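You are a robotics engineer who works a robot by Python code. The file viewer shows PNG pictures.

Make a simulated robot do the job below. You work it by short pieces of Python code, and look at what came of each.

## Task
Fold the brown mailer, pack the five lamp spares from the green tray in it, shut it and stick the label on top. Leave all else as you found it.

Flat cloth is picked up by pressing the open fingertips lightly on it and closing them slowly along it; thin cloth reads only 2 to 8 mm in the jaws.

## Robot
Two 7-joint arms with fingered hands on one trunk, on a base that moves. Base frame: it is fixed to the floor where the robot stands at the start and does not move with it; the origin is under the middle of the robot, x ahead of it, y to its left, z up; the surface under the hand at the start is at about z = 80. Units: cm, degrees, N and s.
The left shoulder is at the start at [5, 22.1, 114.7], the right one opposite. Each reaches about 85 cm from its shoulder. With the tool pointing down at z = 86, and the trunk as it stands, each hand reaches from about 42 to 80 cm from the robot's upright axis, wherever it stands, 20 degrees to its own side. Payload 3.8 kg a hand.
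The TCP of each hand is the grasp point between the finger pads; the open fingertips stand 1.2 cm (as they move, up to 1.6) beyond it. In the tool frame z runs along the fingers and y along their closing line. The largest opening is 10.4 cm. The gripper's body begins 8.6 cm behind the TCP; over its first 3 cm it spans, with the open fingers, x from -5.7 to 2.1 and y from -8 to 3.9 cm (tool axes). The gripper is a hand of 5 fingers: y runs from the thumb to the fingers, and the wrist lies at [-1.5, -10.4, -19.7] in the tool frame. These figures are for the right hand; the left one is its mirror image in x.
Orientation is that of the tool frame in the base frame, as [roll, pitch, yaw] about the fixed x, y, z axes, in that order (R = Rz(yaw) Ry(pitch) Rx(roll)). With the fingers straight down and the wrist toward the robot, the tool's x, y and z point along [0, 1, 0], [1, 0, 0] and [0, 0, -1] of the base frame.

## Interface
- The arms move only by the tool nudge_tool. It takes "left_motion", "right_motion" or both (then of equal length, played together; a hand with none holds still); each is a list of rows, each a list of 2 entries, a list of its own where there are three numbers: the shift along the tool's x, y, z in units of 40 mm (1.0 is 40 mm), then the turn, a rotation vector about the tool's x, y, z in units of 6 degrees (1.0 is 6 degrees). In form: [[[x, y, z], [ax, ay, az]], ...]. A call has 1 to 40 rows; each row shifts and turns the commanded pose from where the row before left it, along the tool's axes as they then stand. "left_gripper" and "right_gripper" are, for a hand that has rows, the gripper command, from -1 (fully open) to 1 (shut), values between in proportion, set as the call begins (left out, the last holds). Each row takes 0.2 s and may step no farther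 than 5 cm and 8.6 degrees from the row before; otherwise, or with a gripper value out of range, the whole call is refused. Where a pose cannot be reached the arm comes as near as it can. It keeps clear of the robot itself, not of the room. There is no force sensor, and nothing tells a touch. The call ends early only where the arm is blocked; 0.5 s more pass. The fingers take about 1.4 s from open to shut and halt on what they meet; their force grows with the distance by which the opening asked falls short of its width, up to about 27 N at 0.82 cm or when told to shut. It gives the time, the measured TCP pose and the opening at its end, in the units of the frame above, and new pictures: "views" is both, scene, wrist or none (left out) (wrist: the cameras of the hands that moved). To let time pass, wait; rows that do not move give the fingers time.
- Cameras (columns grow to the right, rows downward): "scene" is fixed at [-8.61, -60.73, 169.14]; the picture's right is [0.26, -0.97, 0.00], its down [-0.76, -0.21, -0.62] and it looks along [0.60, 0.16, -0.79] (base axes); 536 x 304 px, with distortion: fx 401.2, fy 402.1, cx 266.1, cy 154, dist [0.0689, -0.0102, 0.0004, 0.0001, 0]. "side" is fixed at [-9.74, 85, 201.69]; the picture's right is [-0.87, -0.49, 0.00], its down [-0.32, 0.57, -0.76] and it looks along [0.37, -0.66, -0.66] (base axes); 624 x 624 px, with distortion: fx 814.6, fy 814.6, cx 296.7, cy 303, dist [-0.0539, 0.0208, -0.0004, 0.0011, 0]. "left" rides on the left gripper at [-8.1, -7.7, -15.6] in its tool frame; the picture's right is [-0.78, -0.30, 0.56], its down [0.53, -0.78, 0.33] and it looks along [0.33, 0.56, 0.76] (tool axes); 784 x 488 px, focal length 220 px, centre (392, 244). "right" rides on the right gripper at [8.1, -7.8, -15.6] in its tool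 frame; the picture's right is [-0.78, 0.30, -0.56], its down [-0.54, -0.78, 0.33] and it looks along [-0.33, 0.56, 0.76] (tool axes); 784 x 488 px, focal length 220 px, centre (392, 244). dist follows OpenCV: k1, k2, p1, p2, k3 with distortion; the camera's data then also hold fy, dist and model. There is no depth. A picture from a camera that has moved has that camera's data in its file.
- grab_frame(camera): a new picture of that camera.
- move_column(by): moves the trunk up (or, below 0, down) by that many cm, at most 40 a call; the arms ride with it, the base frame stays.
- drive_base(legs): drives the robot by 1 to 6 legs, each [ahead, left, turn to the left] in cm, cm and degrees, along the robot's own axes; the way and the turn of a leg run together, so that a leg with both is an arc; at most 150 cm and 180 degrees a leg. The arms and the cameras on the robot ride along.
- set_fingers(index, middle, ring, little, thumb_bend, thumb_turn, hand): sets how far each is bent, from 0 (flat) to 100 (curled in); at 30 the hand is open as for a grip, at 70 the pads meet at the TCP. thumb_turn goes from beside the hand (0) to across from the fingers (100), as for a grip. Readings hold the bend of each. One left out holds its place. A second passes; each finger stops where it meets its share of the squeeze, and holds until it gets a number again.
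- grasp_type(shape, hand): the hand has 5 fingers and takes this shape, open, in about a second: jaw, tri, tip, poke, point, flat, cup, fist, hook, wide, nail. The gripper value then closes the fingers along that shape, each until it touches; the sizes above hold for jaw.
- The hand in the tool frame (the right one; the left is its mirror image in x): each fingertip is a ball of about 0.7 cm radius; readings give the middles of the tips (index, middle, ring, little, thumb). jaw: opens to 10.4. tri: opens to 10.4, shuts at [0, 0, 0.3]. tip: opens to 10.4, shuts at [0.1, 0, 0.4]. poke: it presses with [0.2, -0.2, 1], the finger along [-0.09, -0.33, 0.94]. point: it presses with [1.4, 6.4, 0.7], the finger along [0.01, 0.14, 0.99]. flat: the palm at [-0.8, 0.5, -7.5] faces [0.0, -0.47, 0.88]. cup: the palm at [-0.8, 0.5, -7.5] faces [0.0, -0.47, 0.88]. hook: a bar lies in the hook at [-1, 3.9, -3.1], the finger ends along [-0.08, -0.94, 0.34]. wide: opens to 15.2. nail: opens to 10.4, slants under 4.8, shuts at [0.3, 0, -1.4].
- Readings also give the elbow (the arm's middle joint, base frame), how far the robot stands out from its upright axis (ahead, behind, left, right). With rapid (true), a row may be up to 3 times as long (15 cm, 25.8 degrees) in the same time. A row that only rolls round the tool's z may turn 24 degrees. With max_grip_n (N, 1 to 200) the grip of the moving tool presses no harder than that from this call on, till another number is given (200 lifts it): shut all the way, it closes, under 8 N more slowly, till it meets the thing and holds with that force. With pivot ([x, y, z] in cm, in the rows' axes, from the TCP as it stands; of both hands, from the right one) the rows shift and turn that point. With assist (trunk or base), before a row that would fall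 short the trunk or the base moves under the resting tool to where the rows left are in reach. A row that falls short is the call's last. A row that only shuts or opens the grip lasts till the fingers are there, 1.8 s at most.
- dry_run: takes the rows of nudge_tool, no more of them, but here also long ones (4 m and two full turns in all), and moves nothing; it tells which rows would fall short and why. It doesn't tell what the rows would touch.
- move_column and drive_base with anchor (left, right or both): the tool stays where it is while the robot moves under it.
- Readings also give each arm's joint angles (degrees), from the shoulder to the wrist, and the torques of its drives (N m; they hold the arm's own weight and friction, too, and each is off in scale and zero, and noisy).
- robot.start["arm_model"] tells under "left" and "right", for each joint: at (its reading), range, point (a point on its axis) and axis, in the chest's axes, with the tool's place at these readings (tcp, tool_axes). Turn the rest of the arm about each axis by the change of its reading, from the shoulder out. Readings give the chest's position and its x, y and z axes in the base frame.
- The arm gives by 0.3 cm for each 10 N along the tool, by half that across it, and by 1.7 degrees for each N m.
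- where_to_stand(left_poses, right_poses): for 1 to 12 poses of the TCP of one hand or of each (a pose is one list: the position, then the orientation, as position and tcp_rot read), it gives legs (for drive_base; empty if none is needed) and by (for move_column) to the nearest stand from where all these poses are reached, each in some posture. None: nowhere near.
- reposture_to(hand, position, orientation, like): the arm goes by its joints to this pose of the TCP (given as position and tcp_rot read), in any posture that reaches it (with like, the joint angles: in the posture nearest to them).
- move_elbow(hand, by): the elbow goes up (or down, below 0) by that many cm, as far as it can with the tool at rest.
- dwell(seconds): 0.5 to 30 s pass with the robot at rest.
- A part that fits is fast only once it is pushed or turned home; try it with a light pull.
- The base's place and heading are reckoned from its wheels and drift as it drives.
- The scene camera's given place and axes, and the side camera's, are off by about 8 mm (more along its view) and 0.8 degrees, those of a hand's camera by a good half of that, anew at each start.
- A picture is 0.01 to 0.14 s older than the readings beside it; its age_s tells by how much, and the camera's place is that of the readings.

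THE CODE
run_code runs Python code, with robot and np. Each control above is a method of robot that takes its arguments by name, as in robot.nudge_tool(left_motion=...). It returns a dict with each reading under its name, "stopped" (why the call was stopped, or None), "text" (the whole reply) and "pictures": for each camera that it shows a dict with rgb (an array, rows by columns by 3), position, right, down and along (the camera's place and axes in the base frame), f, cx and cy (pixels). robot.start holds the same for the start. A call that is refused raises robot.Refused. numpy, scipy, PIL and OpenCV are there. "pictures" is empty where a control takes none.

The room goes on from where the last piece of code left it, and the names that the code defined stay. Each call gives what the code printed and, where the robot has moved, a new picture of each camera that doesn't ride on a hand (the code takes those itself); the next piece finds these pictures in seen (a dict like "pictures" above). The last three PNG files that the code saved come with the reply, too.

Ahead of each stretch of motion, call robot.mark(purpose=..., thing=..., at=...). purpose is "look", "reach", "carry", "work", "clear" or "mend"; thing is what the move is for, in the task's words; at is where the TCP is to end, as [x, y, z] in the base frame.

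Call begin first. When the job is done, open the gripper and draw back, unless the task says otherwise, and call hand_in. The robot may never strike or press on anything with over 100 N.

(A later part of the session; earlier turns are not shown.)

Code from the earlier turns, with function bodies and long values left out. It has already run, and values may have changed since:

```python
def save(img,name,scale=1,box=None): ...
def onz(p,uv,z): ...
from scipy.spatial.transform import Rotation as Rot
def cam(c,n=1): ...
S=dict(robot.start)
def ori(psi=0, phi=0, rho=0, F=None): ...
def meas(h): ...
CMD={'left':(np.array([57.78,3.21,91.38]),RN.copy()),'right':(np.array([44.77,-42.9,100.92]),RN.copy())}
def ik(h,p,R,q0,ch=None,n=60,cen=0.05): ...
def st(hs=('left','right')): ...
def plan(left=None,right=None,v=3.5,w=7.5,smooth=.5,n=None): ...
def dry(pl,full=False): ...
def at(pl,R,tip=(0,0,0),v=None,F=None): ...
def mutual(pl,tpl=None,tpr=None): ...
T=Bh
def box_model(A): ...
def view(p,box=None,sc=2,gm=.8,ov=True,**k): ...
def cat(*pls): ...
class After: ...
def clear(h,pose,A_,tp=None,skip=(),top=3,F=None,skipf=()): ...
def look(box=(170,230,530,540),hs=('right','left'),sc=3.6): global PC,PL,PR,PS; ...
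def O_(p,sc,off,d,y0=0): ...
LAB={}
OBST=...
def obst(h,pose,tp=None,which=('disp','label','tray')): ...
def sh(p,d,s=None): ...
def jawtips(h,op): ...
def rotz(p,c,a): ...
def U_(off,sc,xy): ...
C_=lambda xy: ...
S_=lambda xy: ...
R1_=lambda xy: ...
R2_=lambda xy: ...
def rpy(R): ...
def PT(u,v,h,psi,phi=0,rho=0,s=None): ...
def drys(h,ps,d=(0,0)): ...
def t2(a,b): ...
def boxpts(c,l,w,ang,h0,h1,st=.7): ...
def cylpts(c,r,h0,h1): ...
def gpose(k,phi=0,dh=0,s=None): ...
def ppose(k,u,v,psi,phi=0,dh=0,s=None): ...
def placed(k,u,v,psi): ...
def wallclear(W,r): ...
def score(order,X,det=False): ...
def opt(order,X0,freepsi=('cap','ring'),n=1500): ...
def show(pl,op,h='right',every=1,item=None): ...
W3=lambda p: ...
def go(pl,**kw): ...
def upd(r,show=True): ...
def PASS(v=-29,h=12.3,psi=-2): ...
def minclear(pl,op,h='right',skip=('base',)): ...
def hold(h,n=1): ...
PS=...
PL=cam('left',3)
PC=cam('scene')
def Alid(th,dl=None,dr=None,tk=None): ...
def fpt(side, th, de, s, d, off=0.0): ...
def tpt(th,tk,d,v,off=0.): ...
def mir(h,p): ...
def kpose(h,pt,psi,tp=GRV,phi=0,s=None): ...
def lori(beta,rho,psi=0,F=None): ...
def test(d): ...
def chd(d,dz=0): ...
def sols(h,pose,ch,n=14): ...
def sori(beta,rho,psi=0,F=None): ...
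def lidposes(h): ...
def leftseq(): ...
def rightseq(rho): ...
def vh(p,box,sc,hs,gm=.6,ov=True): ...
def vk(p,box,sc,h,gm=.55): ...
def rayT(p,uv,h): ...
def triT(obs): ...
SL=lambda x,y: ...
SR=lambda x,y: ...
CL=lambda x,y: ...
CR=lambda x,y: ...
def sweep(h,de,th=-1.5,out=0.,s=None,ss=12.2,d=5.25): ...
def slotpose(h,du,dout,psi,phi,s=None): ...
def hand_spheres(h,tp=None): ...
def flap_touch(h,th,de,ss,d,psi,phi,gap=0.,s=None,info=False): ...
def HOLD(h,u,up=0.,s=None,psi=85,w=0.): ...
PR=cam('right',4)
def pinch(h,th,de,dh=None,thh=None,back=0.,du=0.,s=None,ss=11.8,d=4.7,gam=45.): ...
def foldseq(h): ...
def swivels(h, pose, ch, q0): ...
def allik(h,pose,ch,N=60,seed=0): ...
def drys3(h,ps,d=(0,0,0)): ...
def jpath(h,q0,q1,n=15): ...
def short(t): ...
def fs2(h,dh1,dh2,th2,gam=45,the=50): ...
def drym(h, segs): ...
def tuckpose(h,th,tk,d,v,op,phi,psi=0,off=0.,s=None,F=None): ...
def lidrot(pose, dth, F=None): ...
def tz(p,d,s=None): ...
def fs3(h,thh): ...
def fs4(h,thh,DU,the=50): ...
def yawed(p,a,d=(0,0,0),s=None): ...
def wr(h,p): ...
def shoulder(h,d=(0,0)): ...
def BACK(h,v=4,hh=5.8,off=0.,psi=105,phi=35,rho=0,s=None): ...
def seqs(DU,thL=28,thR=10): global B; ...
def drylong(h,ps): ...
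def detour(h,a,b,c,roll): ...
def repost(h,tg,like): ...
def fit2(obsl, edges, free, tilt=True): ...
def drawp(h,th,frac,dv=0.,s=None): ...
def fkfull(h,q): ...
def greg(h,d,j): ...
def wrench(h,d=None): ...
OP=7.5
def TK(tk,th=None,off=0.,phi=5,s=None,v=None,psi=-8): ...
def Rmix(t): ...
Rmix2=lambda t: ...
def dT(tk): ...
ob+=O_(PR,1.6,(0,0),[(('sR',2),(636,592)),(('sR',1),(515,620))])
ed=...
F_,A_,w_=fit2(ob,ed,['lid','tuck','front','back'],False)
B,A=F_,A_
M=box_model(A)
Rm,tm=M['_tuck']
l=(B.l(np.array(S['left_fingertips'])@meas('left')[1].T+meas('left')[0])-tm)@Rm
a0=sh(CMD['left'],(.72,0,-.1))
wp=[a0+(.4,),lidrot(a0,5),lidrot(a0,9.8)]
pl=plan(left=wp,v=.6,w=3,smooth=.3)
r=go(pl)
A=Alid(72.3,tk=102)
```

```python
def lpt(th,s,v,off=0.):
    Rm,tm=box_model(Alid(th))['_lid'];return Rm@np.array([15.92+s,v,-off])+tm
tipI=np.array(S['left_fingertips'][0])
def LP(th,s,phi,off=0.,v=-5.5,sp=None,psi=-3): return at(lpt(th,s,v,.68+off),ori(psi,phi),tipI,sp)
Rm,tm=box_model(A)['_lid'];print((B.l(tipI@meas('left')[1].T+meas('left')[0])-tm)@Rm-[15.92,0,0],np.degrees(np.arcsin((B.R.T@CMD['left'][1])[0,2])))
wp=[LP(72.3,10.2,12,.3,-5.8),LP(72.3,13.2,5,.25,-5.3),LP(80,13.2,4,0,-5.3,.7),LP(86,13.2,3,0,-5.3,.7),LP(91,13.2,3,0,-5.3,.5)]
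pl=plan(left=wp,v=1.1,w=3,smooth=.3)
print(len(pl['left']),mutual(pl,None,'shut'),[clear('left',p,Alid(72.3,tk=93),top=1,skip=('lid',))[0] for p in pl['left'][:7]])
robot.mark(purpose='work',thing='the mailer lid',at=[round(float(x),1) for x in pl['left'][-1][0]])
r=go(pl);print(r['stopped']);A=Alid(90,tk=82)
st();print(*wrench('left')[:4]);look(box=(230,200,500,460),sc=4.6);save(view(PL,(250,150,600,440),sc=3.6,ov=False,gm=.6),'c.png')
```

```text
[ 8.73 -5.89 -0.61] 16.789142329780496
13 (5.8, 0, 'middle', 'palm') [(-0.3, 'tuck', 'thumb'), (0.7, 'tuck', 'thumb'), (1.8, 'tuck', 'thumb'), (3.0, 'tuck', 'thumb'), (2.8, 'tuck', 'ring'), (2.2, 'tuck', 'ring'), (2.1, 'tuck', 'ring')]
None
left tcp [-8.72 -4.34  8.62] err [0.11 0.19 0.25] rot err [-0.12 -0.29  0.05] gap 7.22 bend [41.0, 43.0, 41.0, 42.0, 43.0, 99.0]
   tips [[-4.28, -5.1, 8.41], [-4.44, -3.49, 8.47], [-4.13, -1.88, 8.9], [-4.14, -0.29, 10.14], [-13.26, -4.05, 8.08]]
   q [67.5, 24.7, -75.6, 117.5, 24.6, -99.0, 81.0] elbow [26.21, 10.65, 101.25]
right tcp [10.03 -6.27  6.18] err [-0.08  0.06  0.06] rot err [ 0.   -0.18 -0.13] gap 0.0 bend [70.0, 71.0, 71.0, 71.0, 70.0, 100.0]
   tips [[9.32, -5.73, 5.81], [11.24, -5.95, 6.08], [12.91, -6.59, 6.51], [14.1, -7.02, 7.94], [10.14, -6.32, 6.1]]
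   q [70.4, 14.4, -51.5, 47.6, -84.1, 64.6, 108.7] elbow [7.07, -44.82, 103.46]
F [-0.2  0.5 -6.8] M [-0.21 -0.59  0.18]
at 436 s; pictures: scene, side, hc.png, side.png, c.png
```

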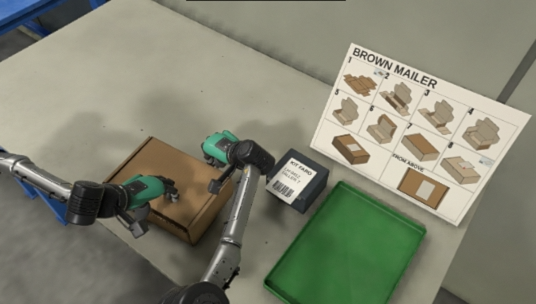

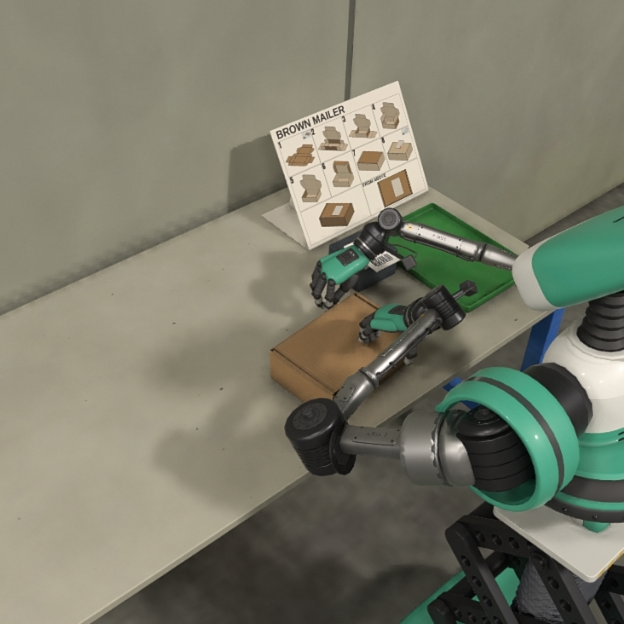

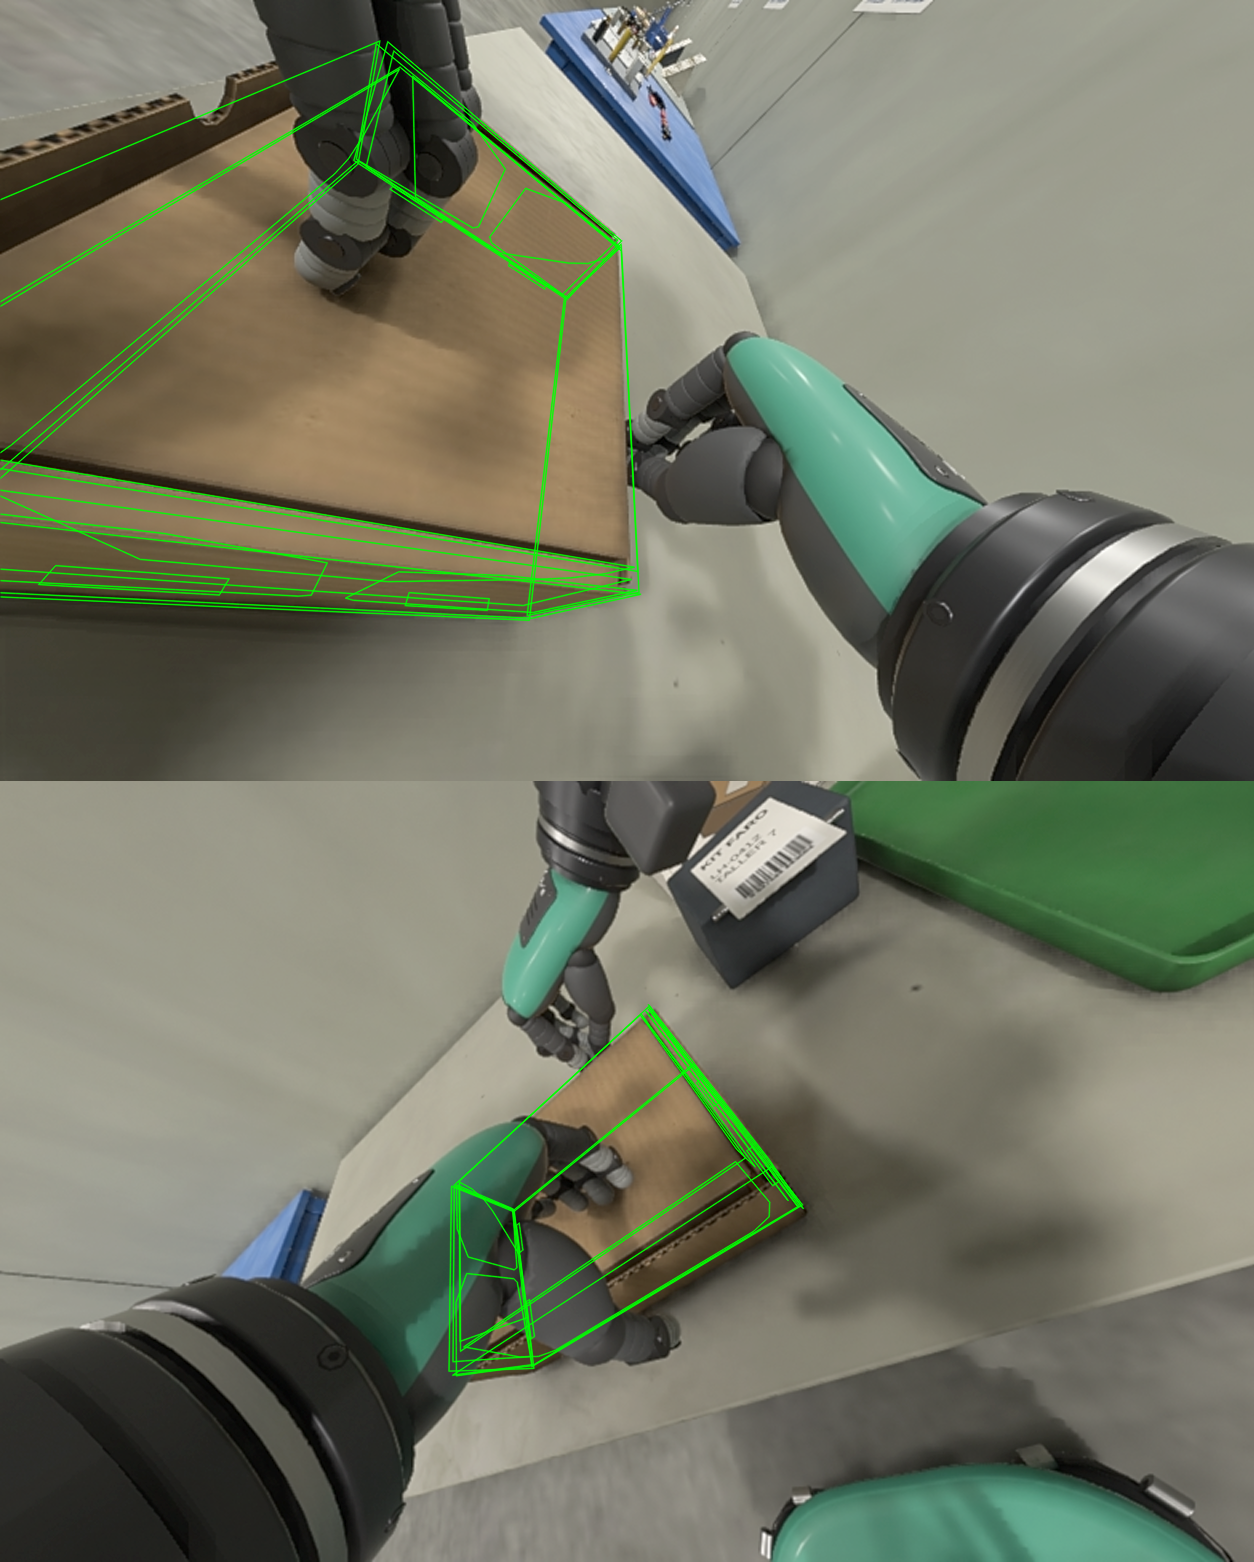

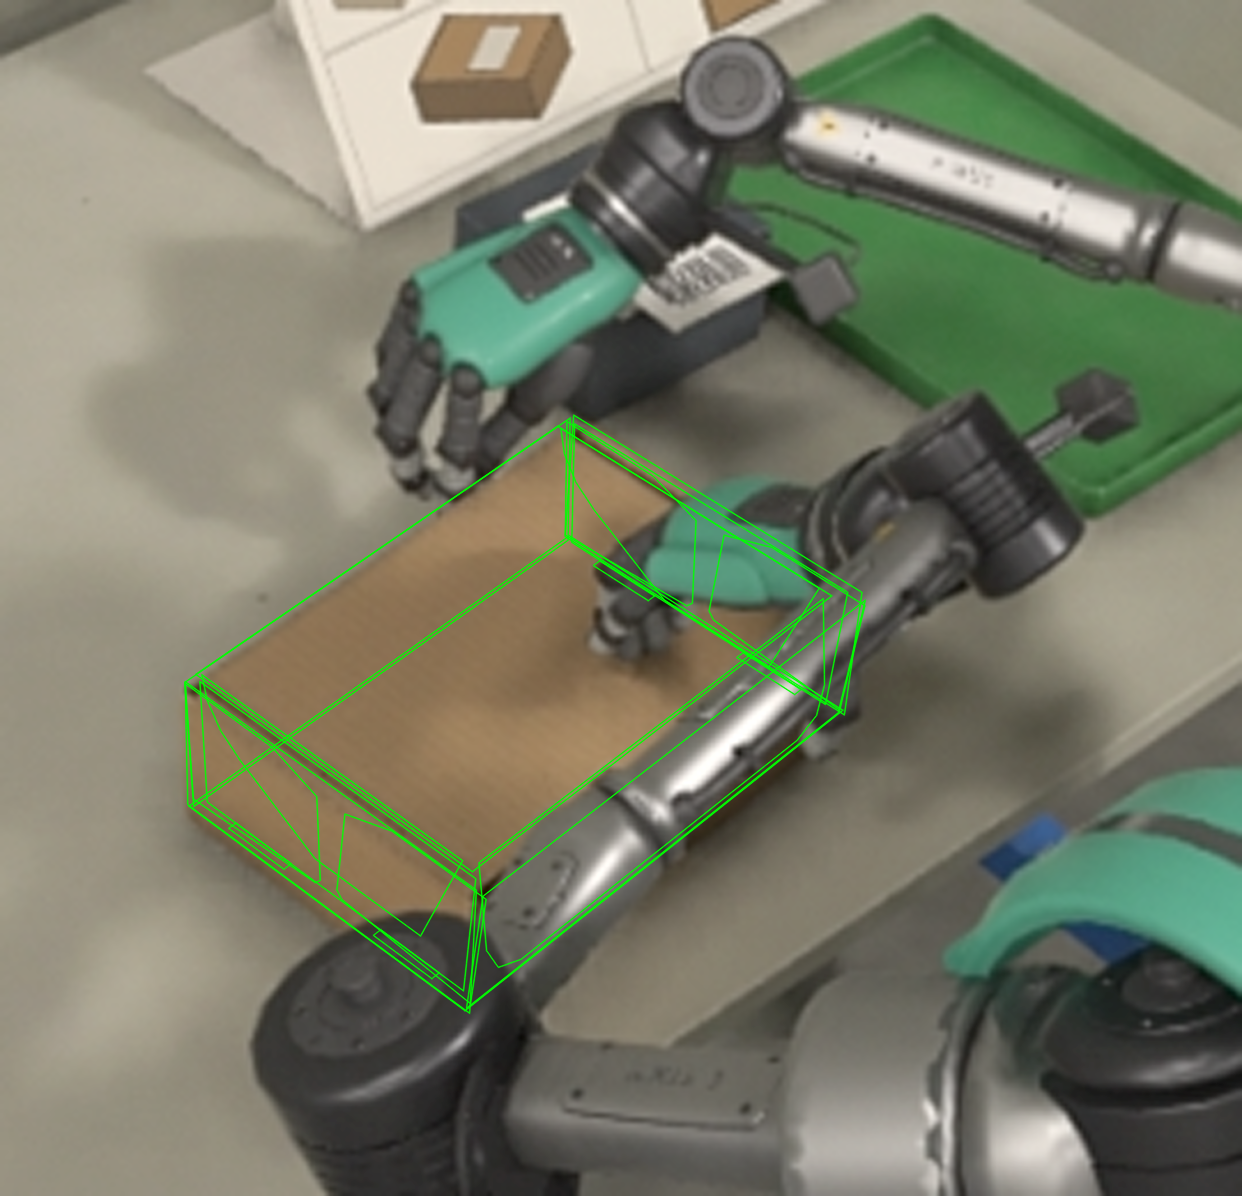

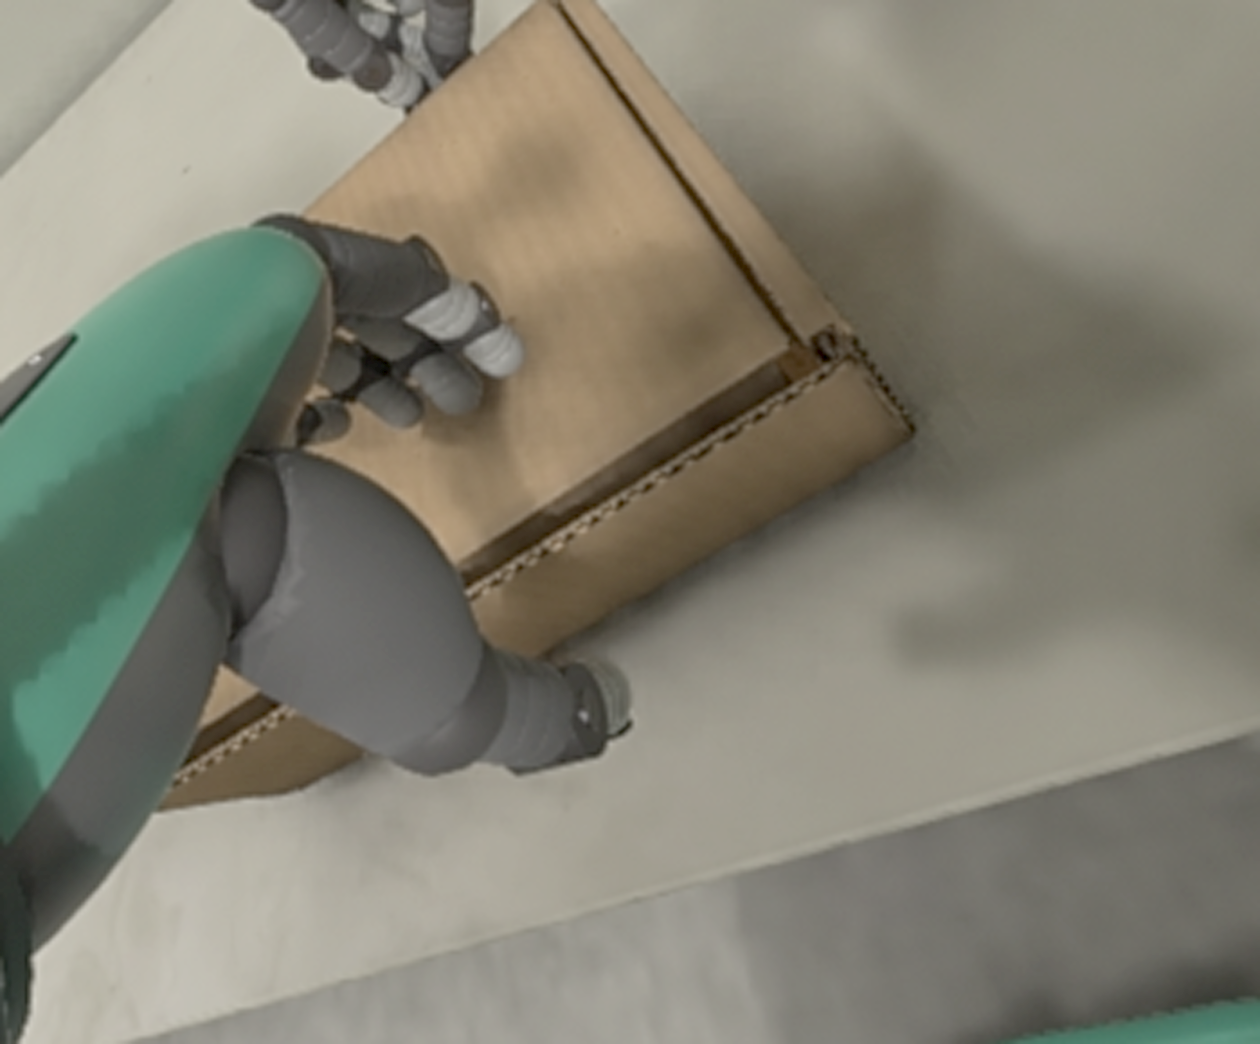

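```python
print(LAB, OBST)
save(view(PL,(390,0,580,140),sc=6.5,ov=False,gm=.8),'a.png')
print(T.l(B.o),B.yaw-T.yaw)
```

```text
{'lab far left': array([ 19.95, -29.23,   7.74]), 'lab far right': array([ 19.9 , -36.96,   7.74]), 'lab near left': array([  8.69, -29.01,   7.42]), 'disp far left': array([ 22.73, -27.38,   7.33]), 'disp far right': array([ 22.38, -39.  ,   7.46]), 'disp near left': array([ 12.11, -27.08,   7.23])} {'disp': ([12, -38.9, 0], [22.7, -27.1, 7.4]), 'label': ([8.4, -37, 7.3], [20, -29, 7.8]), 'tray': ([-7, -64, 0], [29, -39.5, 3.0]), 'table': ([-19.3, -70, -3], [50, 90, 0])}
[-2.93 -8.95  0.  ] 5.67941043536144
at 436 s; pictures: a.png
```

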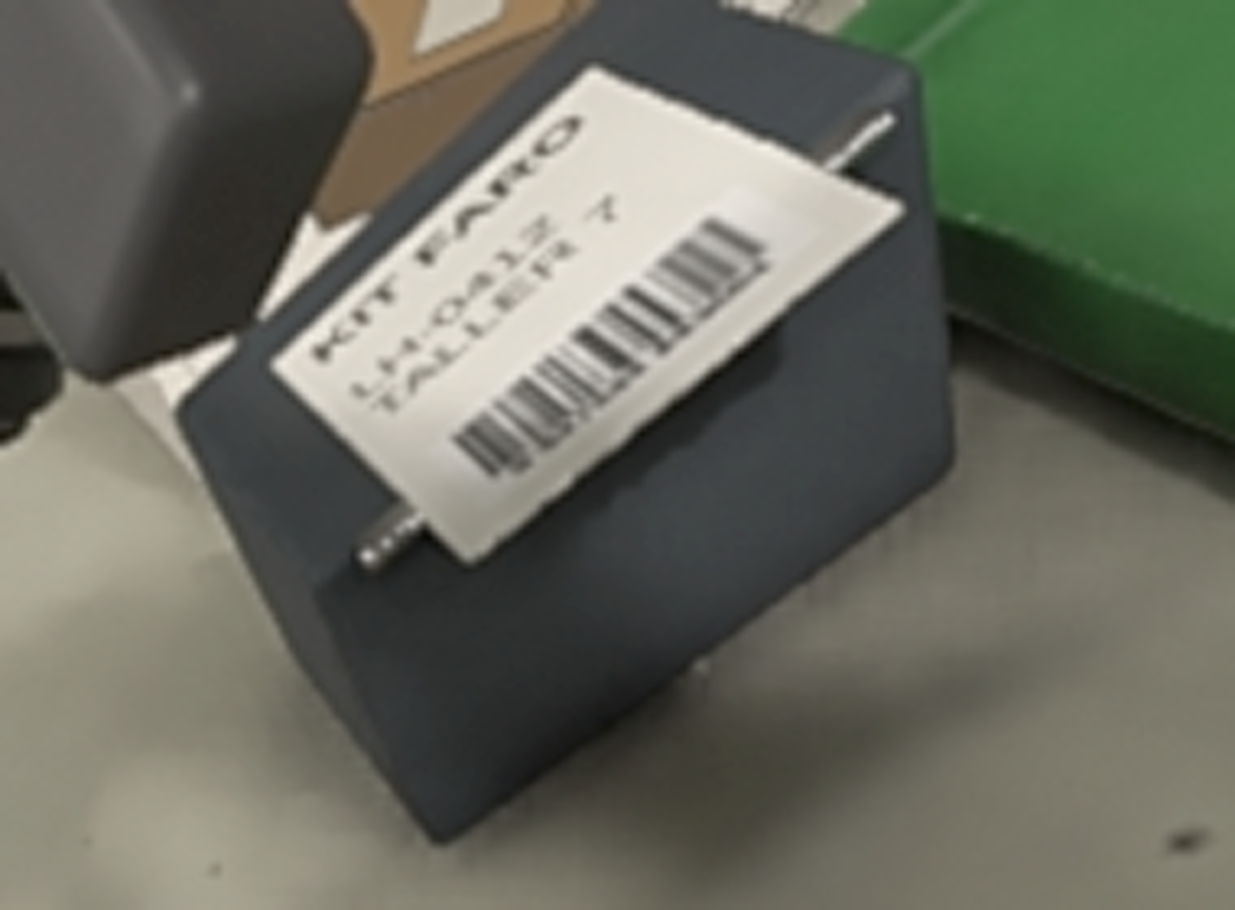

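```python
PLab=PL
cs=np.array([(594,66),(272,365),(472,566),(906,208)])/6.5+[390-.5,-.5]
print(T.l(onz(PL,cs,87.6)).round(2))
Rs=sori(10,0,0,T);R0_=Rot.from_matrix(CMD['right'][1]);dR3=(Rot.from_matrix(Rs)*R0_.inv()).as_rotvec();print(np.degrees(np.linalg.norm(dR3)))
Rm3=lambda t:(Rot.from_rotvec(dR3*t)*R0_).as_matrix()
tail=[at((10,-33,7.7),Rs,F=T),at((7,-33,11),sori(14,0,0,T),F=T),at((-4,-8,15),sori(20,0)),at((-4.2,-1.9,11),sori(22,0)),at((-9,-1.9,12),sori(22,0))]
wq=[sh(CMD['right'],(.8,-1,4.5)),(T.w((5,-24,15)),Rm3(.25)),(T.w((1,-31,14)),Rm3(.65)),at((2,-33,9.5),Rs,F=T),at((5,-33,8),Rs,F=T)]
q3=plan(right=wq,v=3.,w=7.5)
dry(q3);print(drylong('right',q3['right']+tail))
print([clear('right',p,A,jawtips('right',3.),top=1)[0][0] for p in q3['right']],[obst('right',p,jawtips('right',3.))[0][0] for p in q3['right']],mutual(q3,None,jawtips('right',3.)))
q=np.array(S['right_joint angles'])
for p in q3['right'][::3]+tail:
    q,er,_=ik('right',p[0],p[1],q,cen=.01);print(q.round(0),round(er,1))
```

```text
[[ 19.47 -37.05   7.6 ]
 [ 19.68 -29.45   7.6 ]
 [  7.98 -29.08   7.6 ]
 [  7.86 -36.58   7.6 ]]
124.40572204553041
22 rows: every row is in reach
X25 j 3.6/1.0
[-0.6, 0.6, 2.1, 2.9, 4.3, 5.0, 5.6, 5.7, 5.9, 6.2, 6.3, 6.0, 6.0, 6.0, 5.5, 5.2, 4.8, 4.7, 5.2, 5.6, 5.7, 5.7] [8.1, 8.9, 9.0, 8.4, 7.6, 7.2, 7.3, 7.4, 7.5, 7.8, 7.9, 7.8, 7.9, 7.9, 7.4, 6.9, 6.5, 6.1, 5.8, 4.9, 3.3, 2.9] (2.4, 18, 'cam', 'wrist')
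[ 71.  14. -52.  47. -83.  65. 108.] 0.0
[ 76.  21. -55.  56. -84.  71. 109.] 0.0
[ 79.  33. -59.  73. -89.  76. 103.] 0.0
[ 80.  40. -65.  87. -97.  77.  96.] 0.0
[  81.   48.  -70.  101. -107.   75.   88.] 0.0
[  80.   53.  -78.  110. -122.   71.   80.] 0.0
[  78.   56.  -85.  115. -142.   65.   74.] 0.0
[  77.   53.  -88.  107. -147.   60.   70.] 0.0
[  79.   46.  -88.   95. -143.   55.   65.] 0.0
[  83.   50.  -87.  103. -135.   63.   63.] 0.0
[  89.   36.  -88.  121. -130.   85.   80.] 0.0
[  88.   23.  -93.  113. -132.   85.   86.] 0.0
[  91.   24.  -95.  122. -130.   88.   94.] 0.0
at 436 s; pictures: scene, side
```

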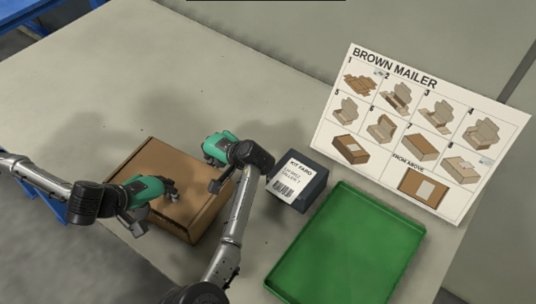

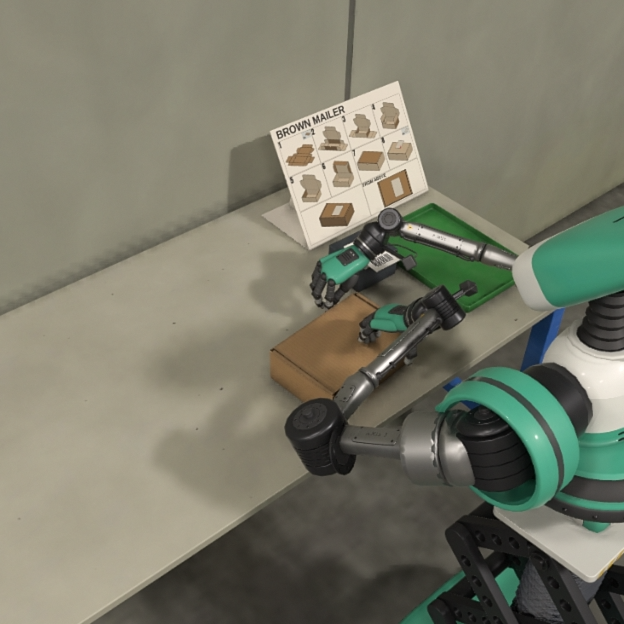

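```python
IDX=np.array([-.6,.45,.4])
def PIN(u,v,h,psi=-75,phi=20,rho=0,s=None): return at((u,v,h),ori(psi,phi,rho),IDX,s)
WL=PIN(3,7,13)
l1=plan(left=[sh(CMD['left'],(0,0,-.45),.25)],smooth=0)
with After(l1): both=plan(left=[sh(meas('left'),(0,0,1.5),.8),at((-4,3,14),ori(-30,10)),WL],right=[CMD['right']+(.01,)]+wq,v=3.,w=7.5)
print(len(l1['left']),len(both['left']),mutual(both,None,jawtips('right',3.)),mutual(both,'shut',jawtips('right',3.)))
print([clear('left',p,A,top=1)[0][0] for p in both['left']]);print([clear('left',p,A,'shut',top=1)[0][0] for p in both['left']])
dry(cat(l1,both))
for psi,phi,rho in((-75,20,0),(-75,20,10),(-75,20,-10),(-90,30,-10)):
    p=PIN(4.3,-1.9,8.9,psi,phi,rho)
    print(psi,phi,rho,(B.l(np.array([[-.6,.45,.4],[1.1,.45,.4],[2.7,.6,0],[0,-.4,.3]])@p[1].T+p[0])).round(1).tolist(),mutual({'left':[WL,WL,p,p],'right':tail[2:4]+tail[3:5]},'shut',jawtips('right',1.5)),np.linalg.norm(wr('left',p)-shoulder('left')).round(1),drylong('left',both['left'][::3]+[p]))
```

```text
2 22 (8.7, 6, 'index', 'index') (9.1, 0, 'palm', 'cam')
[-0.5, -0.2, 0.3, 0.8, 1.4, 2.0, 2.8, 3.3, 3.4, 3.9, 4.4, 4.5, 4.4, 4.2, 4.1, 3.9, 3.7, 3.6, 3.3, 3.0, 2.9, 2.9]
[-0.4, -0.3, 0.2, 0.7, 1.2, 1.8, 2.4, 3.2, 3.9, 4.6, 5.2, 5.3, 5.3, 5.2, 5.1, 5.0, 4.9, 4.8, 4.7, 4.7, 4.6, 4.6]
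24 rows: every row is in reach
-75 20 0 [[4.3, -1.9, 8.9], [5.9, -1.5, 8.9], [7.5, -1.0, 9.3], [4.7, -0.9, 8.7]] (6.0, 2, 'index', 'thumb') 50.7 OK
-75 20 10 [[4.3, -1.9, 8.9], [5.9, -1.4, 9.2], [7.3, -0.9, 9.9], [4.6, -0.9, 8.8]] (4.0, 2, 'cam', 'palm') 47.5 OK
-75 20 -10 [[4.3, -1.9, 8.9], [5.9, -1.6, 8.6], [7.6, -1.2, 8.8], [4.7, -1.0, 8.6]] (6.6, 2, 'index', 'thumb') 54.0 OK
-90 30 -10 [[4.3, -1.9, 8.9], [6.0, -2.0, 8.6], [7.6, -2.1, 8.8], [4.9, -1.2, 8.5]] (6.5, 2, 'index', 'thumb') 59.0 OK
at 436 s; pictures: scene, side
```

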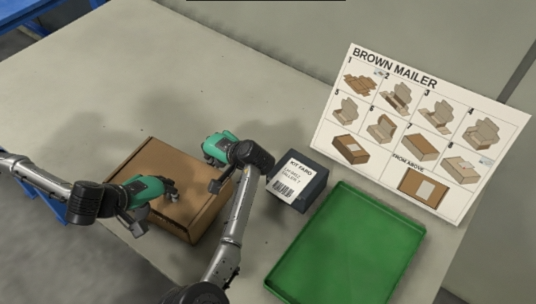

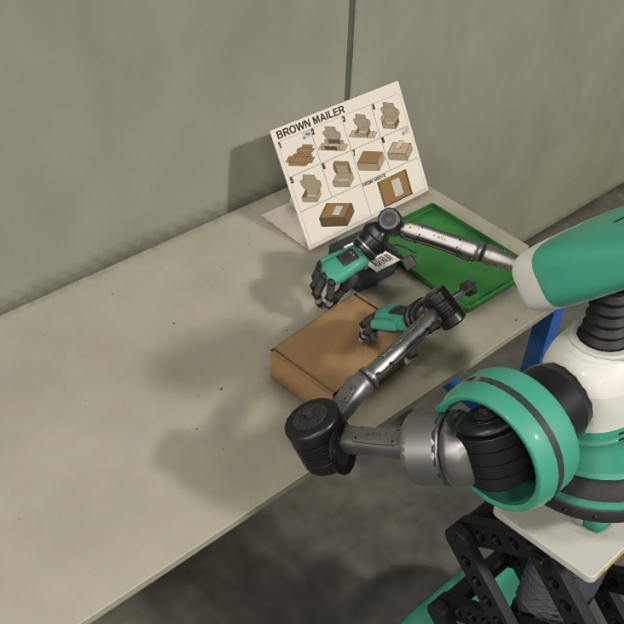

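```python
robot.mark(purpose='work',thing='the mailer lid',at=[round(float(x),1) for x in l1['left'][-1][0]])
r=go(l1);print(r['stopped']);st();print(*wrench('left')[:4]);PRa=cam('right',3)
up=plan(left=[sh(CMD['left'],(0,0,2.6),.9)],smooth=.3)
robot.mark(purpose='clear',thing='the mailer lid',at=[round(float(x),1) for x in up['left'][-1][0]])
r=go(up);st();look(box=(230,200,500,460),sc=4.6)
save(np.vstack([view(p,(0,0,450,400),sc=1.9,ov=False) for p in(PRa,PR)]),'c.png')
```

```text
None
left tcp [-8.73 -4.52  8.22] err [0.1  0.02 0.3 ] rot err [-0.25 -0.89 -0.04] gap 7.18 bend [41.0, 43.0, 41.0, 42.0, 43.0, 99.0]
   tips [[-4.28, -5.29, 8.06], [-4.34, -3.68, 8.2], [-4.13, -2.07, 8.54], [-4.15, -0.47, 9.77], [-13.26, -4.22, 7.63]]
   q [67.2, 24.8, -76.0, 117.5, 23.7, -98.6, 81.3] elbow [26.26, 10.87, 101.3]
right tcp [ 9.99 -6.25  6.27] err [-0.11  0.07  0.15] rot err [ 0.   -0.18 -0.13] gap 0.0 bend [70.0, 71.0, 71.0, 71.0, 70.0, 100.0]
   tips [[9.29, -5.72, 5.9], [11.2, -5.94, 6.17], [12.87, -6.57, 6.6], [14.06, -7.01, 8.03], [10.11, -6.31, 6.19]]
   q [70.3, 14.4, -51.5, 47.5, -84.1, 64.6, 108.7] elbow [7.07, -44.82, 103.46]
F [  2.7  -0.7 -12.1] M [-0.01 -0.22  0.23]
left tcp [-8.73 -4.47 10.38] err [ 0.1   0.07 -0.14] rot err [-0.1   0.01  0.05] gap 7.31 bend [41.0, 41.0, 41.0, 42.0, 42.0, 99.0]
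   tips [[-4.28, -5.23, 10.14], [-4.15, -3.61, 10.24], [-4.14, -2.01, 10.64], [-4.14, -0.42, 11.87], [-13.27, -4.18, 9.86]]
   q [68.6, 24.2, -73.3, 118.1, 26.7, -101.2, 79.8] elbow [26.75, 10.51, 102.13]
right tcp [10.05 -6.22  6.2 ] err [-0.05  0.11  0.08] rot err [-0.07 -0.06 -0.14] gap 0.0 bend [70.0, 71.0, 71.0, 71.0, 70.0, 100.0]
   tips [[9.35, -5.68, 5.83], [11.27, -5.9, 6.1], [12.93, -6.54, 6.53], [14.13, -6.97, 7.95], [10.17, -6.27, 6.12]]
   q [70.4, 14.4, -51.5, 47.6, -84.1, 64.6, 108.7] elbow [7.06, -45.04, 103.23]
at 438 s; pictures: scene, side, hc.png, side.png, c.png
```

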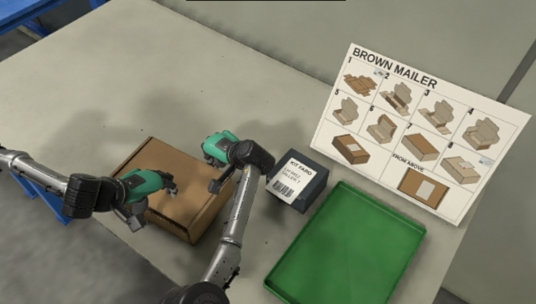

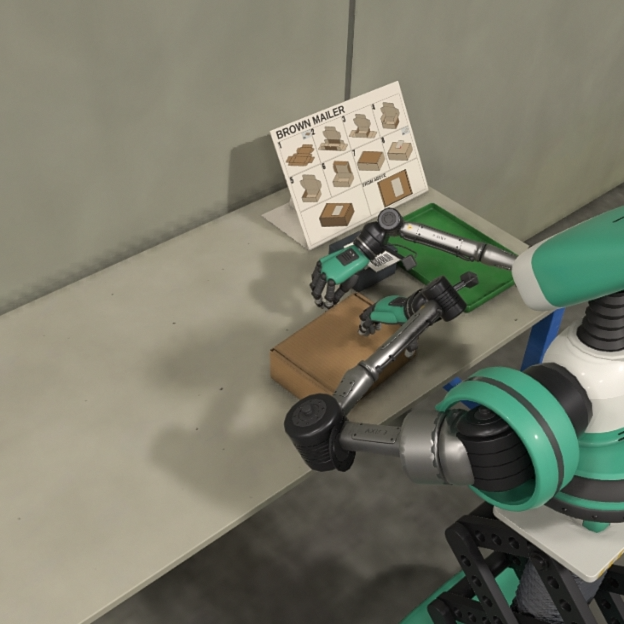

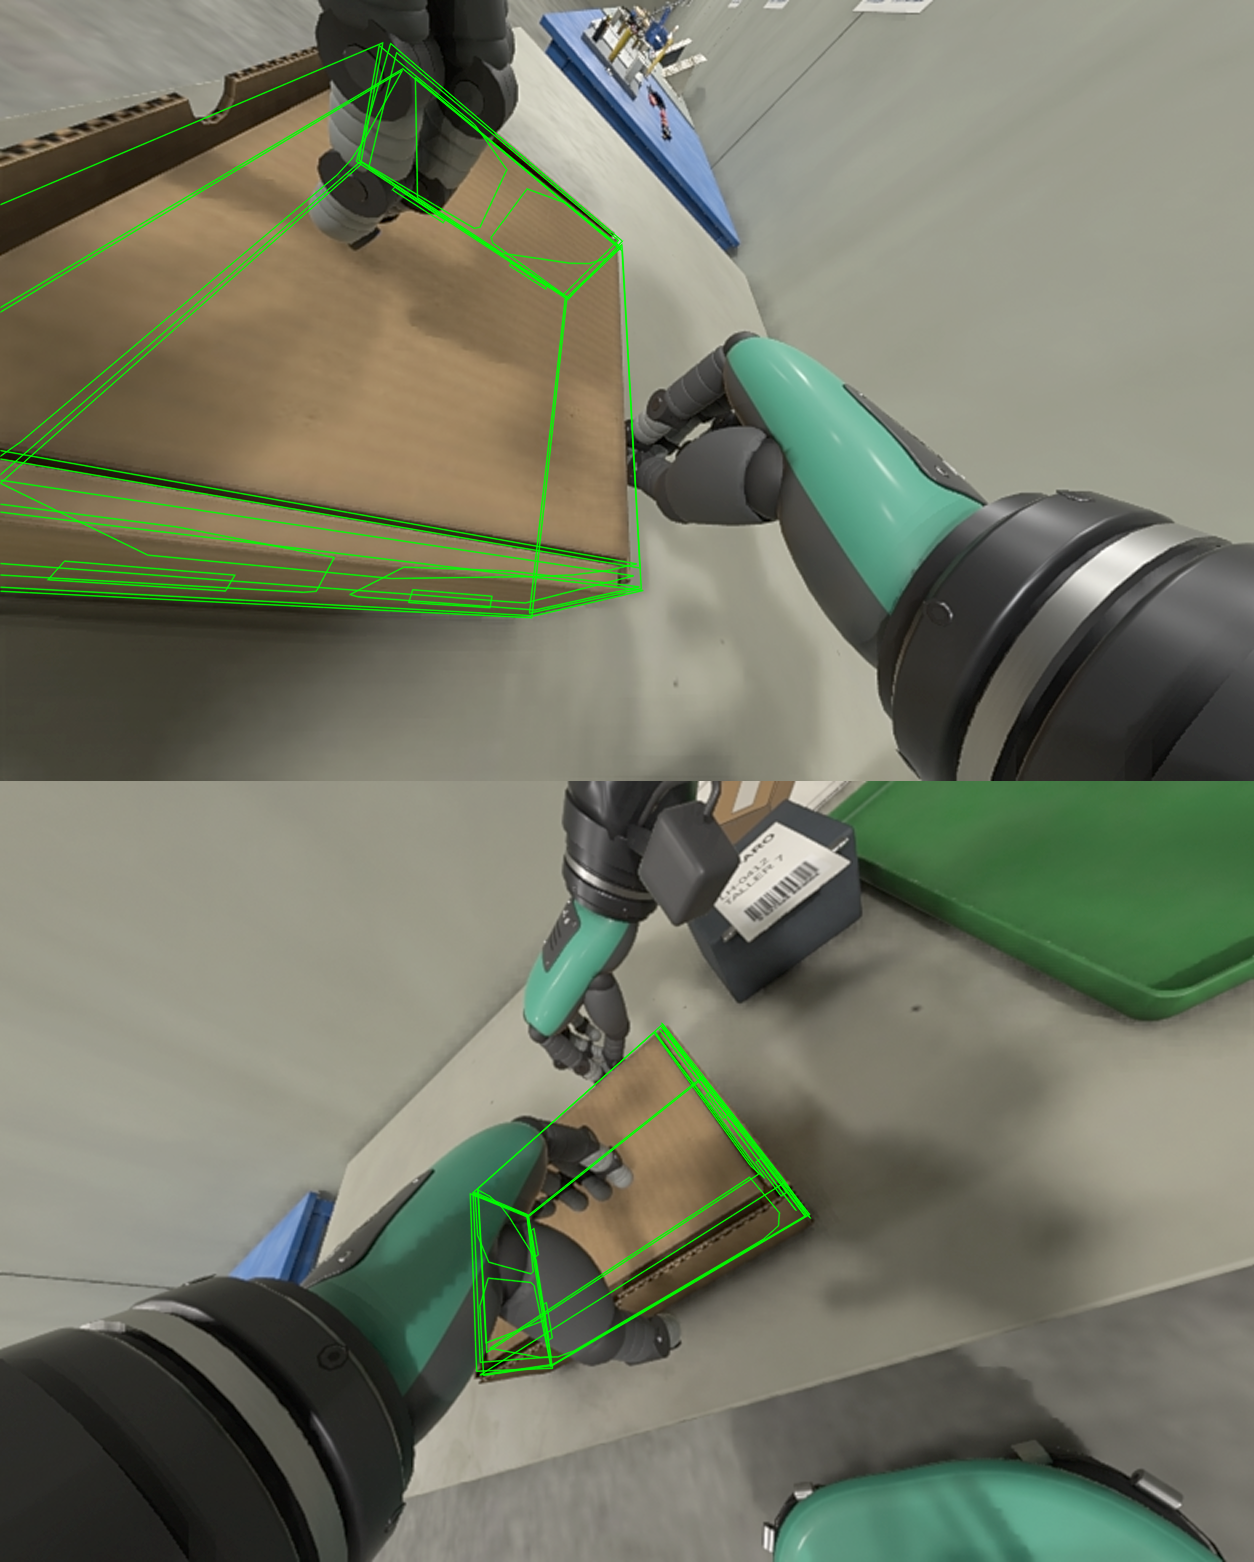

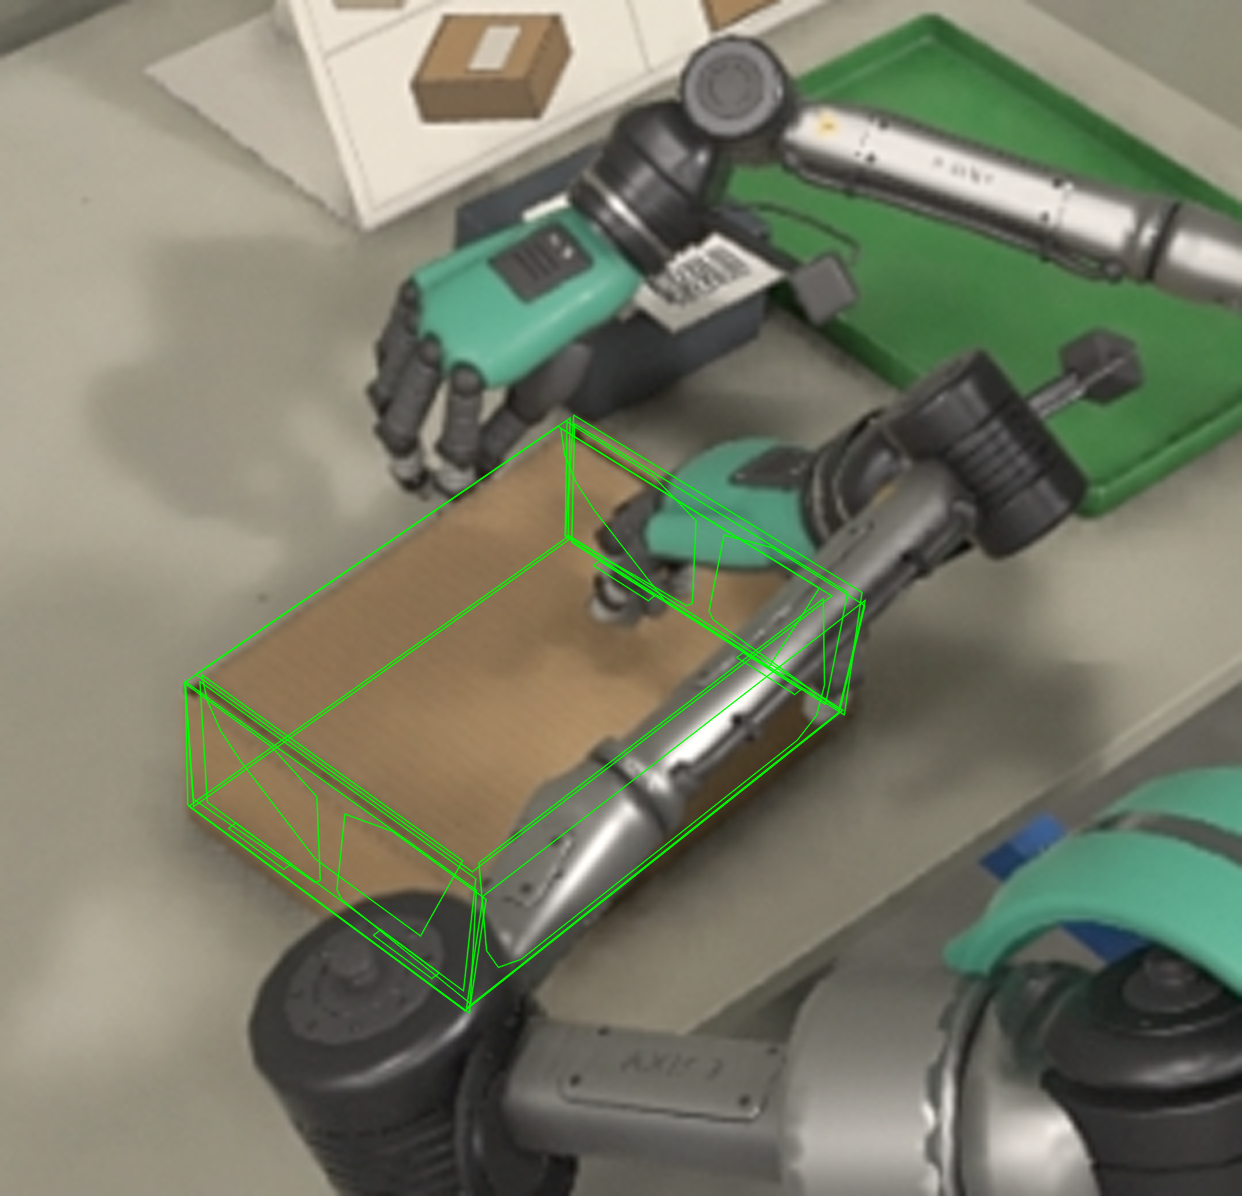

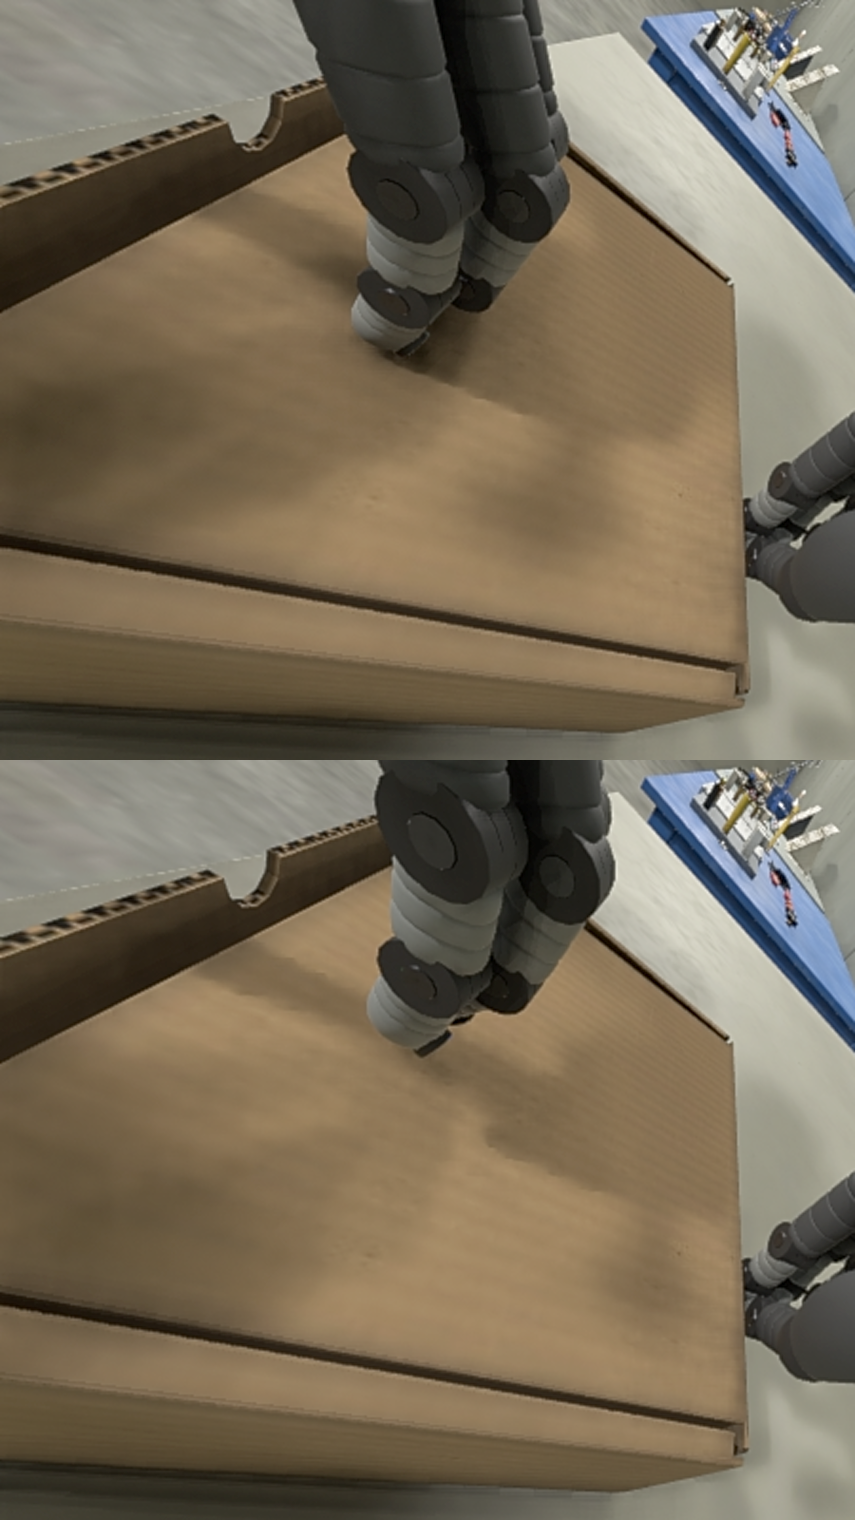

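```python
save(view(PL,(280,130,540,400),sc=4.6,ov=False,gm=.6),'a.png')
save(view(PC,(90,125,250,260),sc=7.5,ov=False,gm=.6),'b.png')
save(view(PS,(260,280,440,430),sc=6.8,ov=False,gm=.7),'c.png')
```

```text
at 438 s; pictures: a.png, b.png, c.png
```

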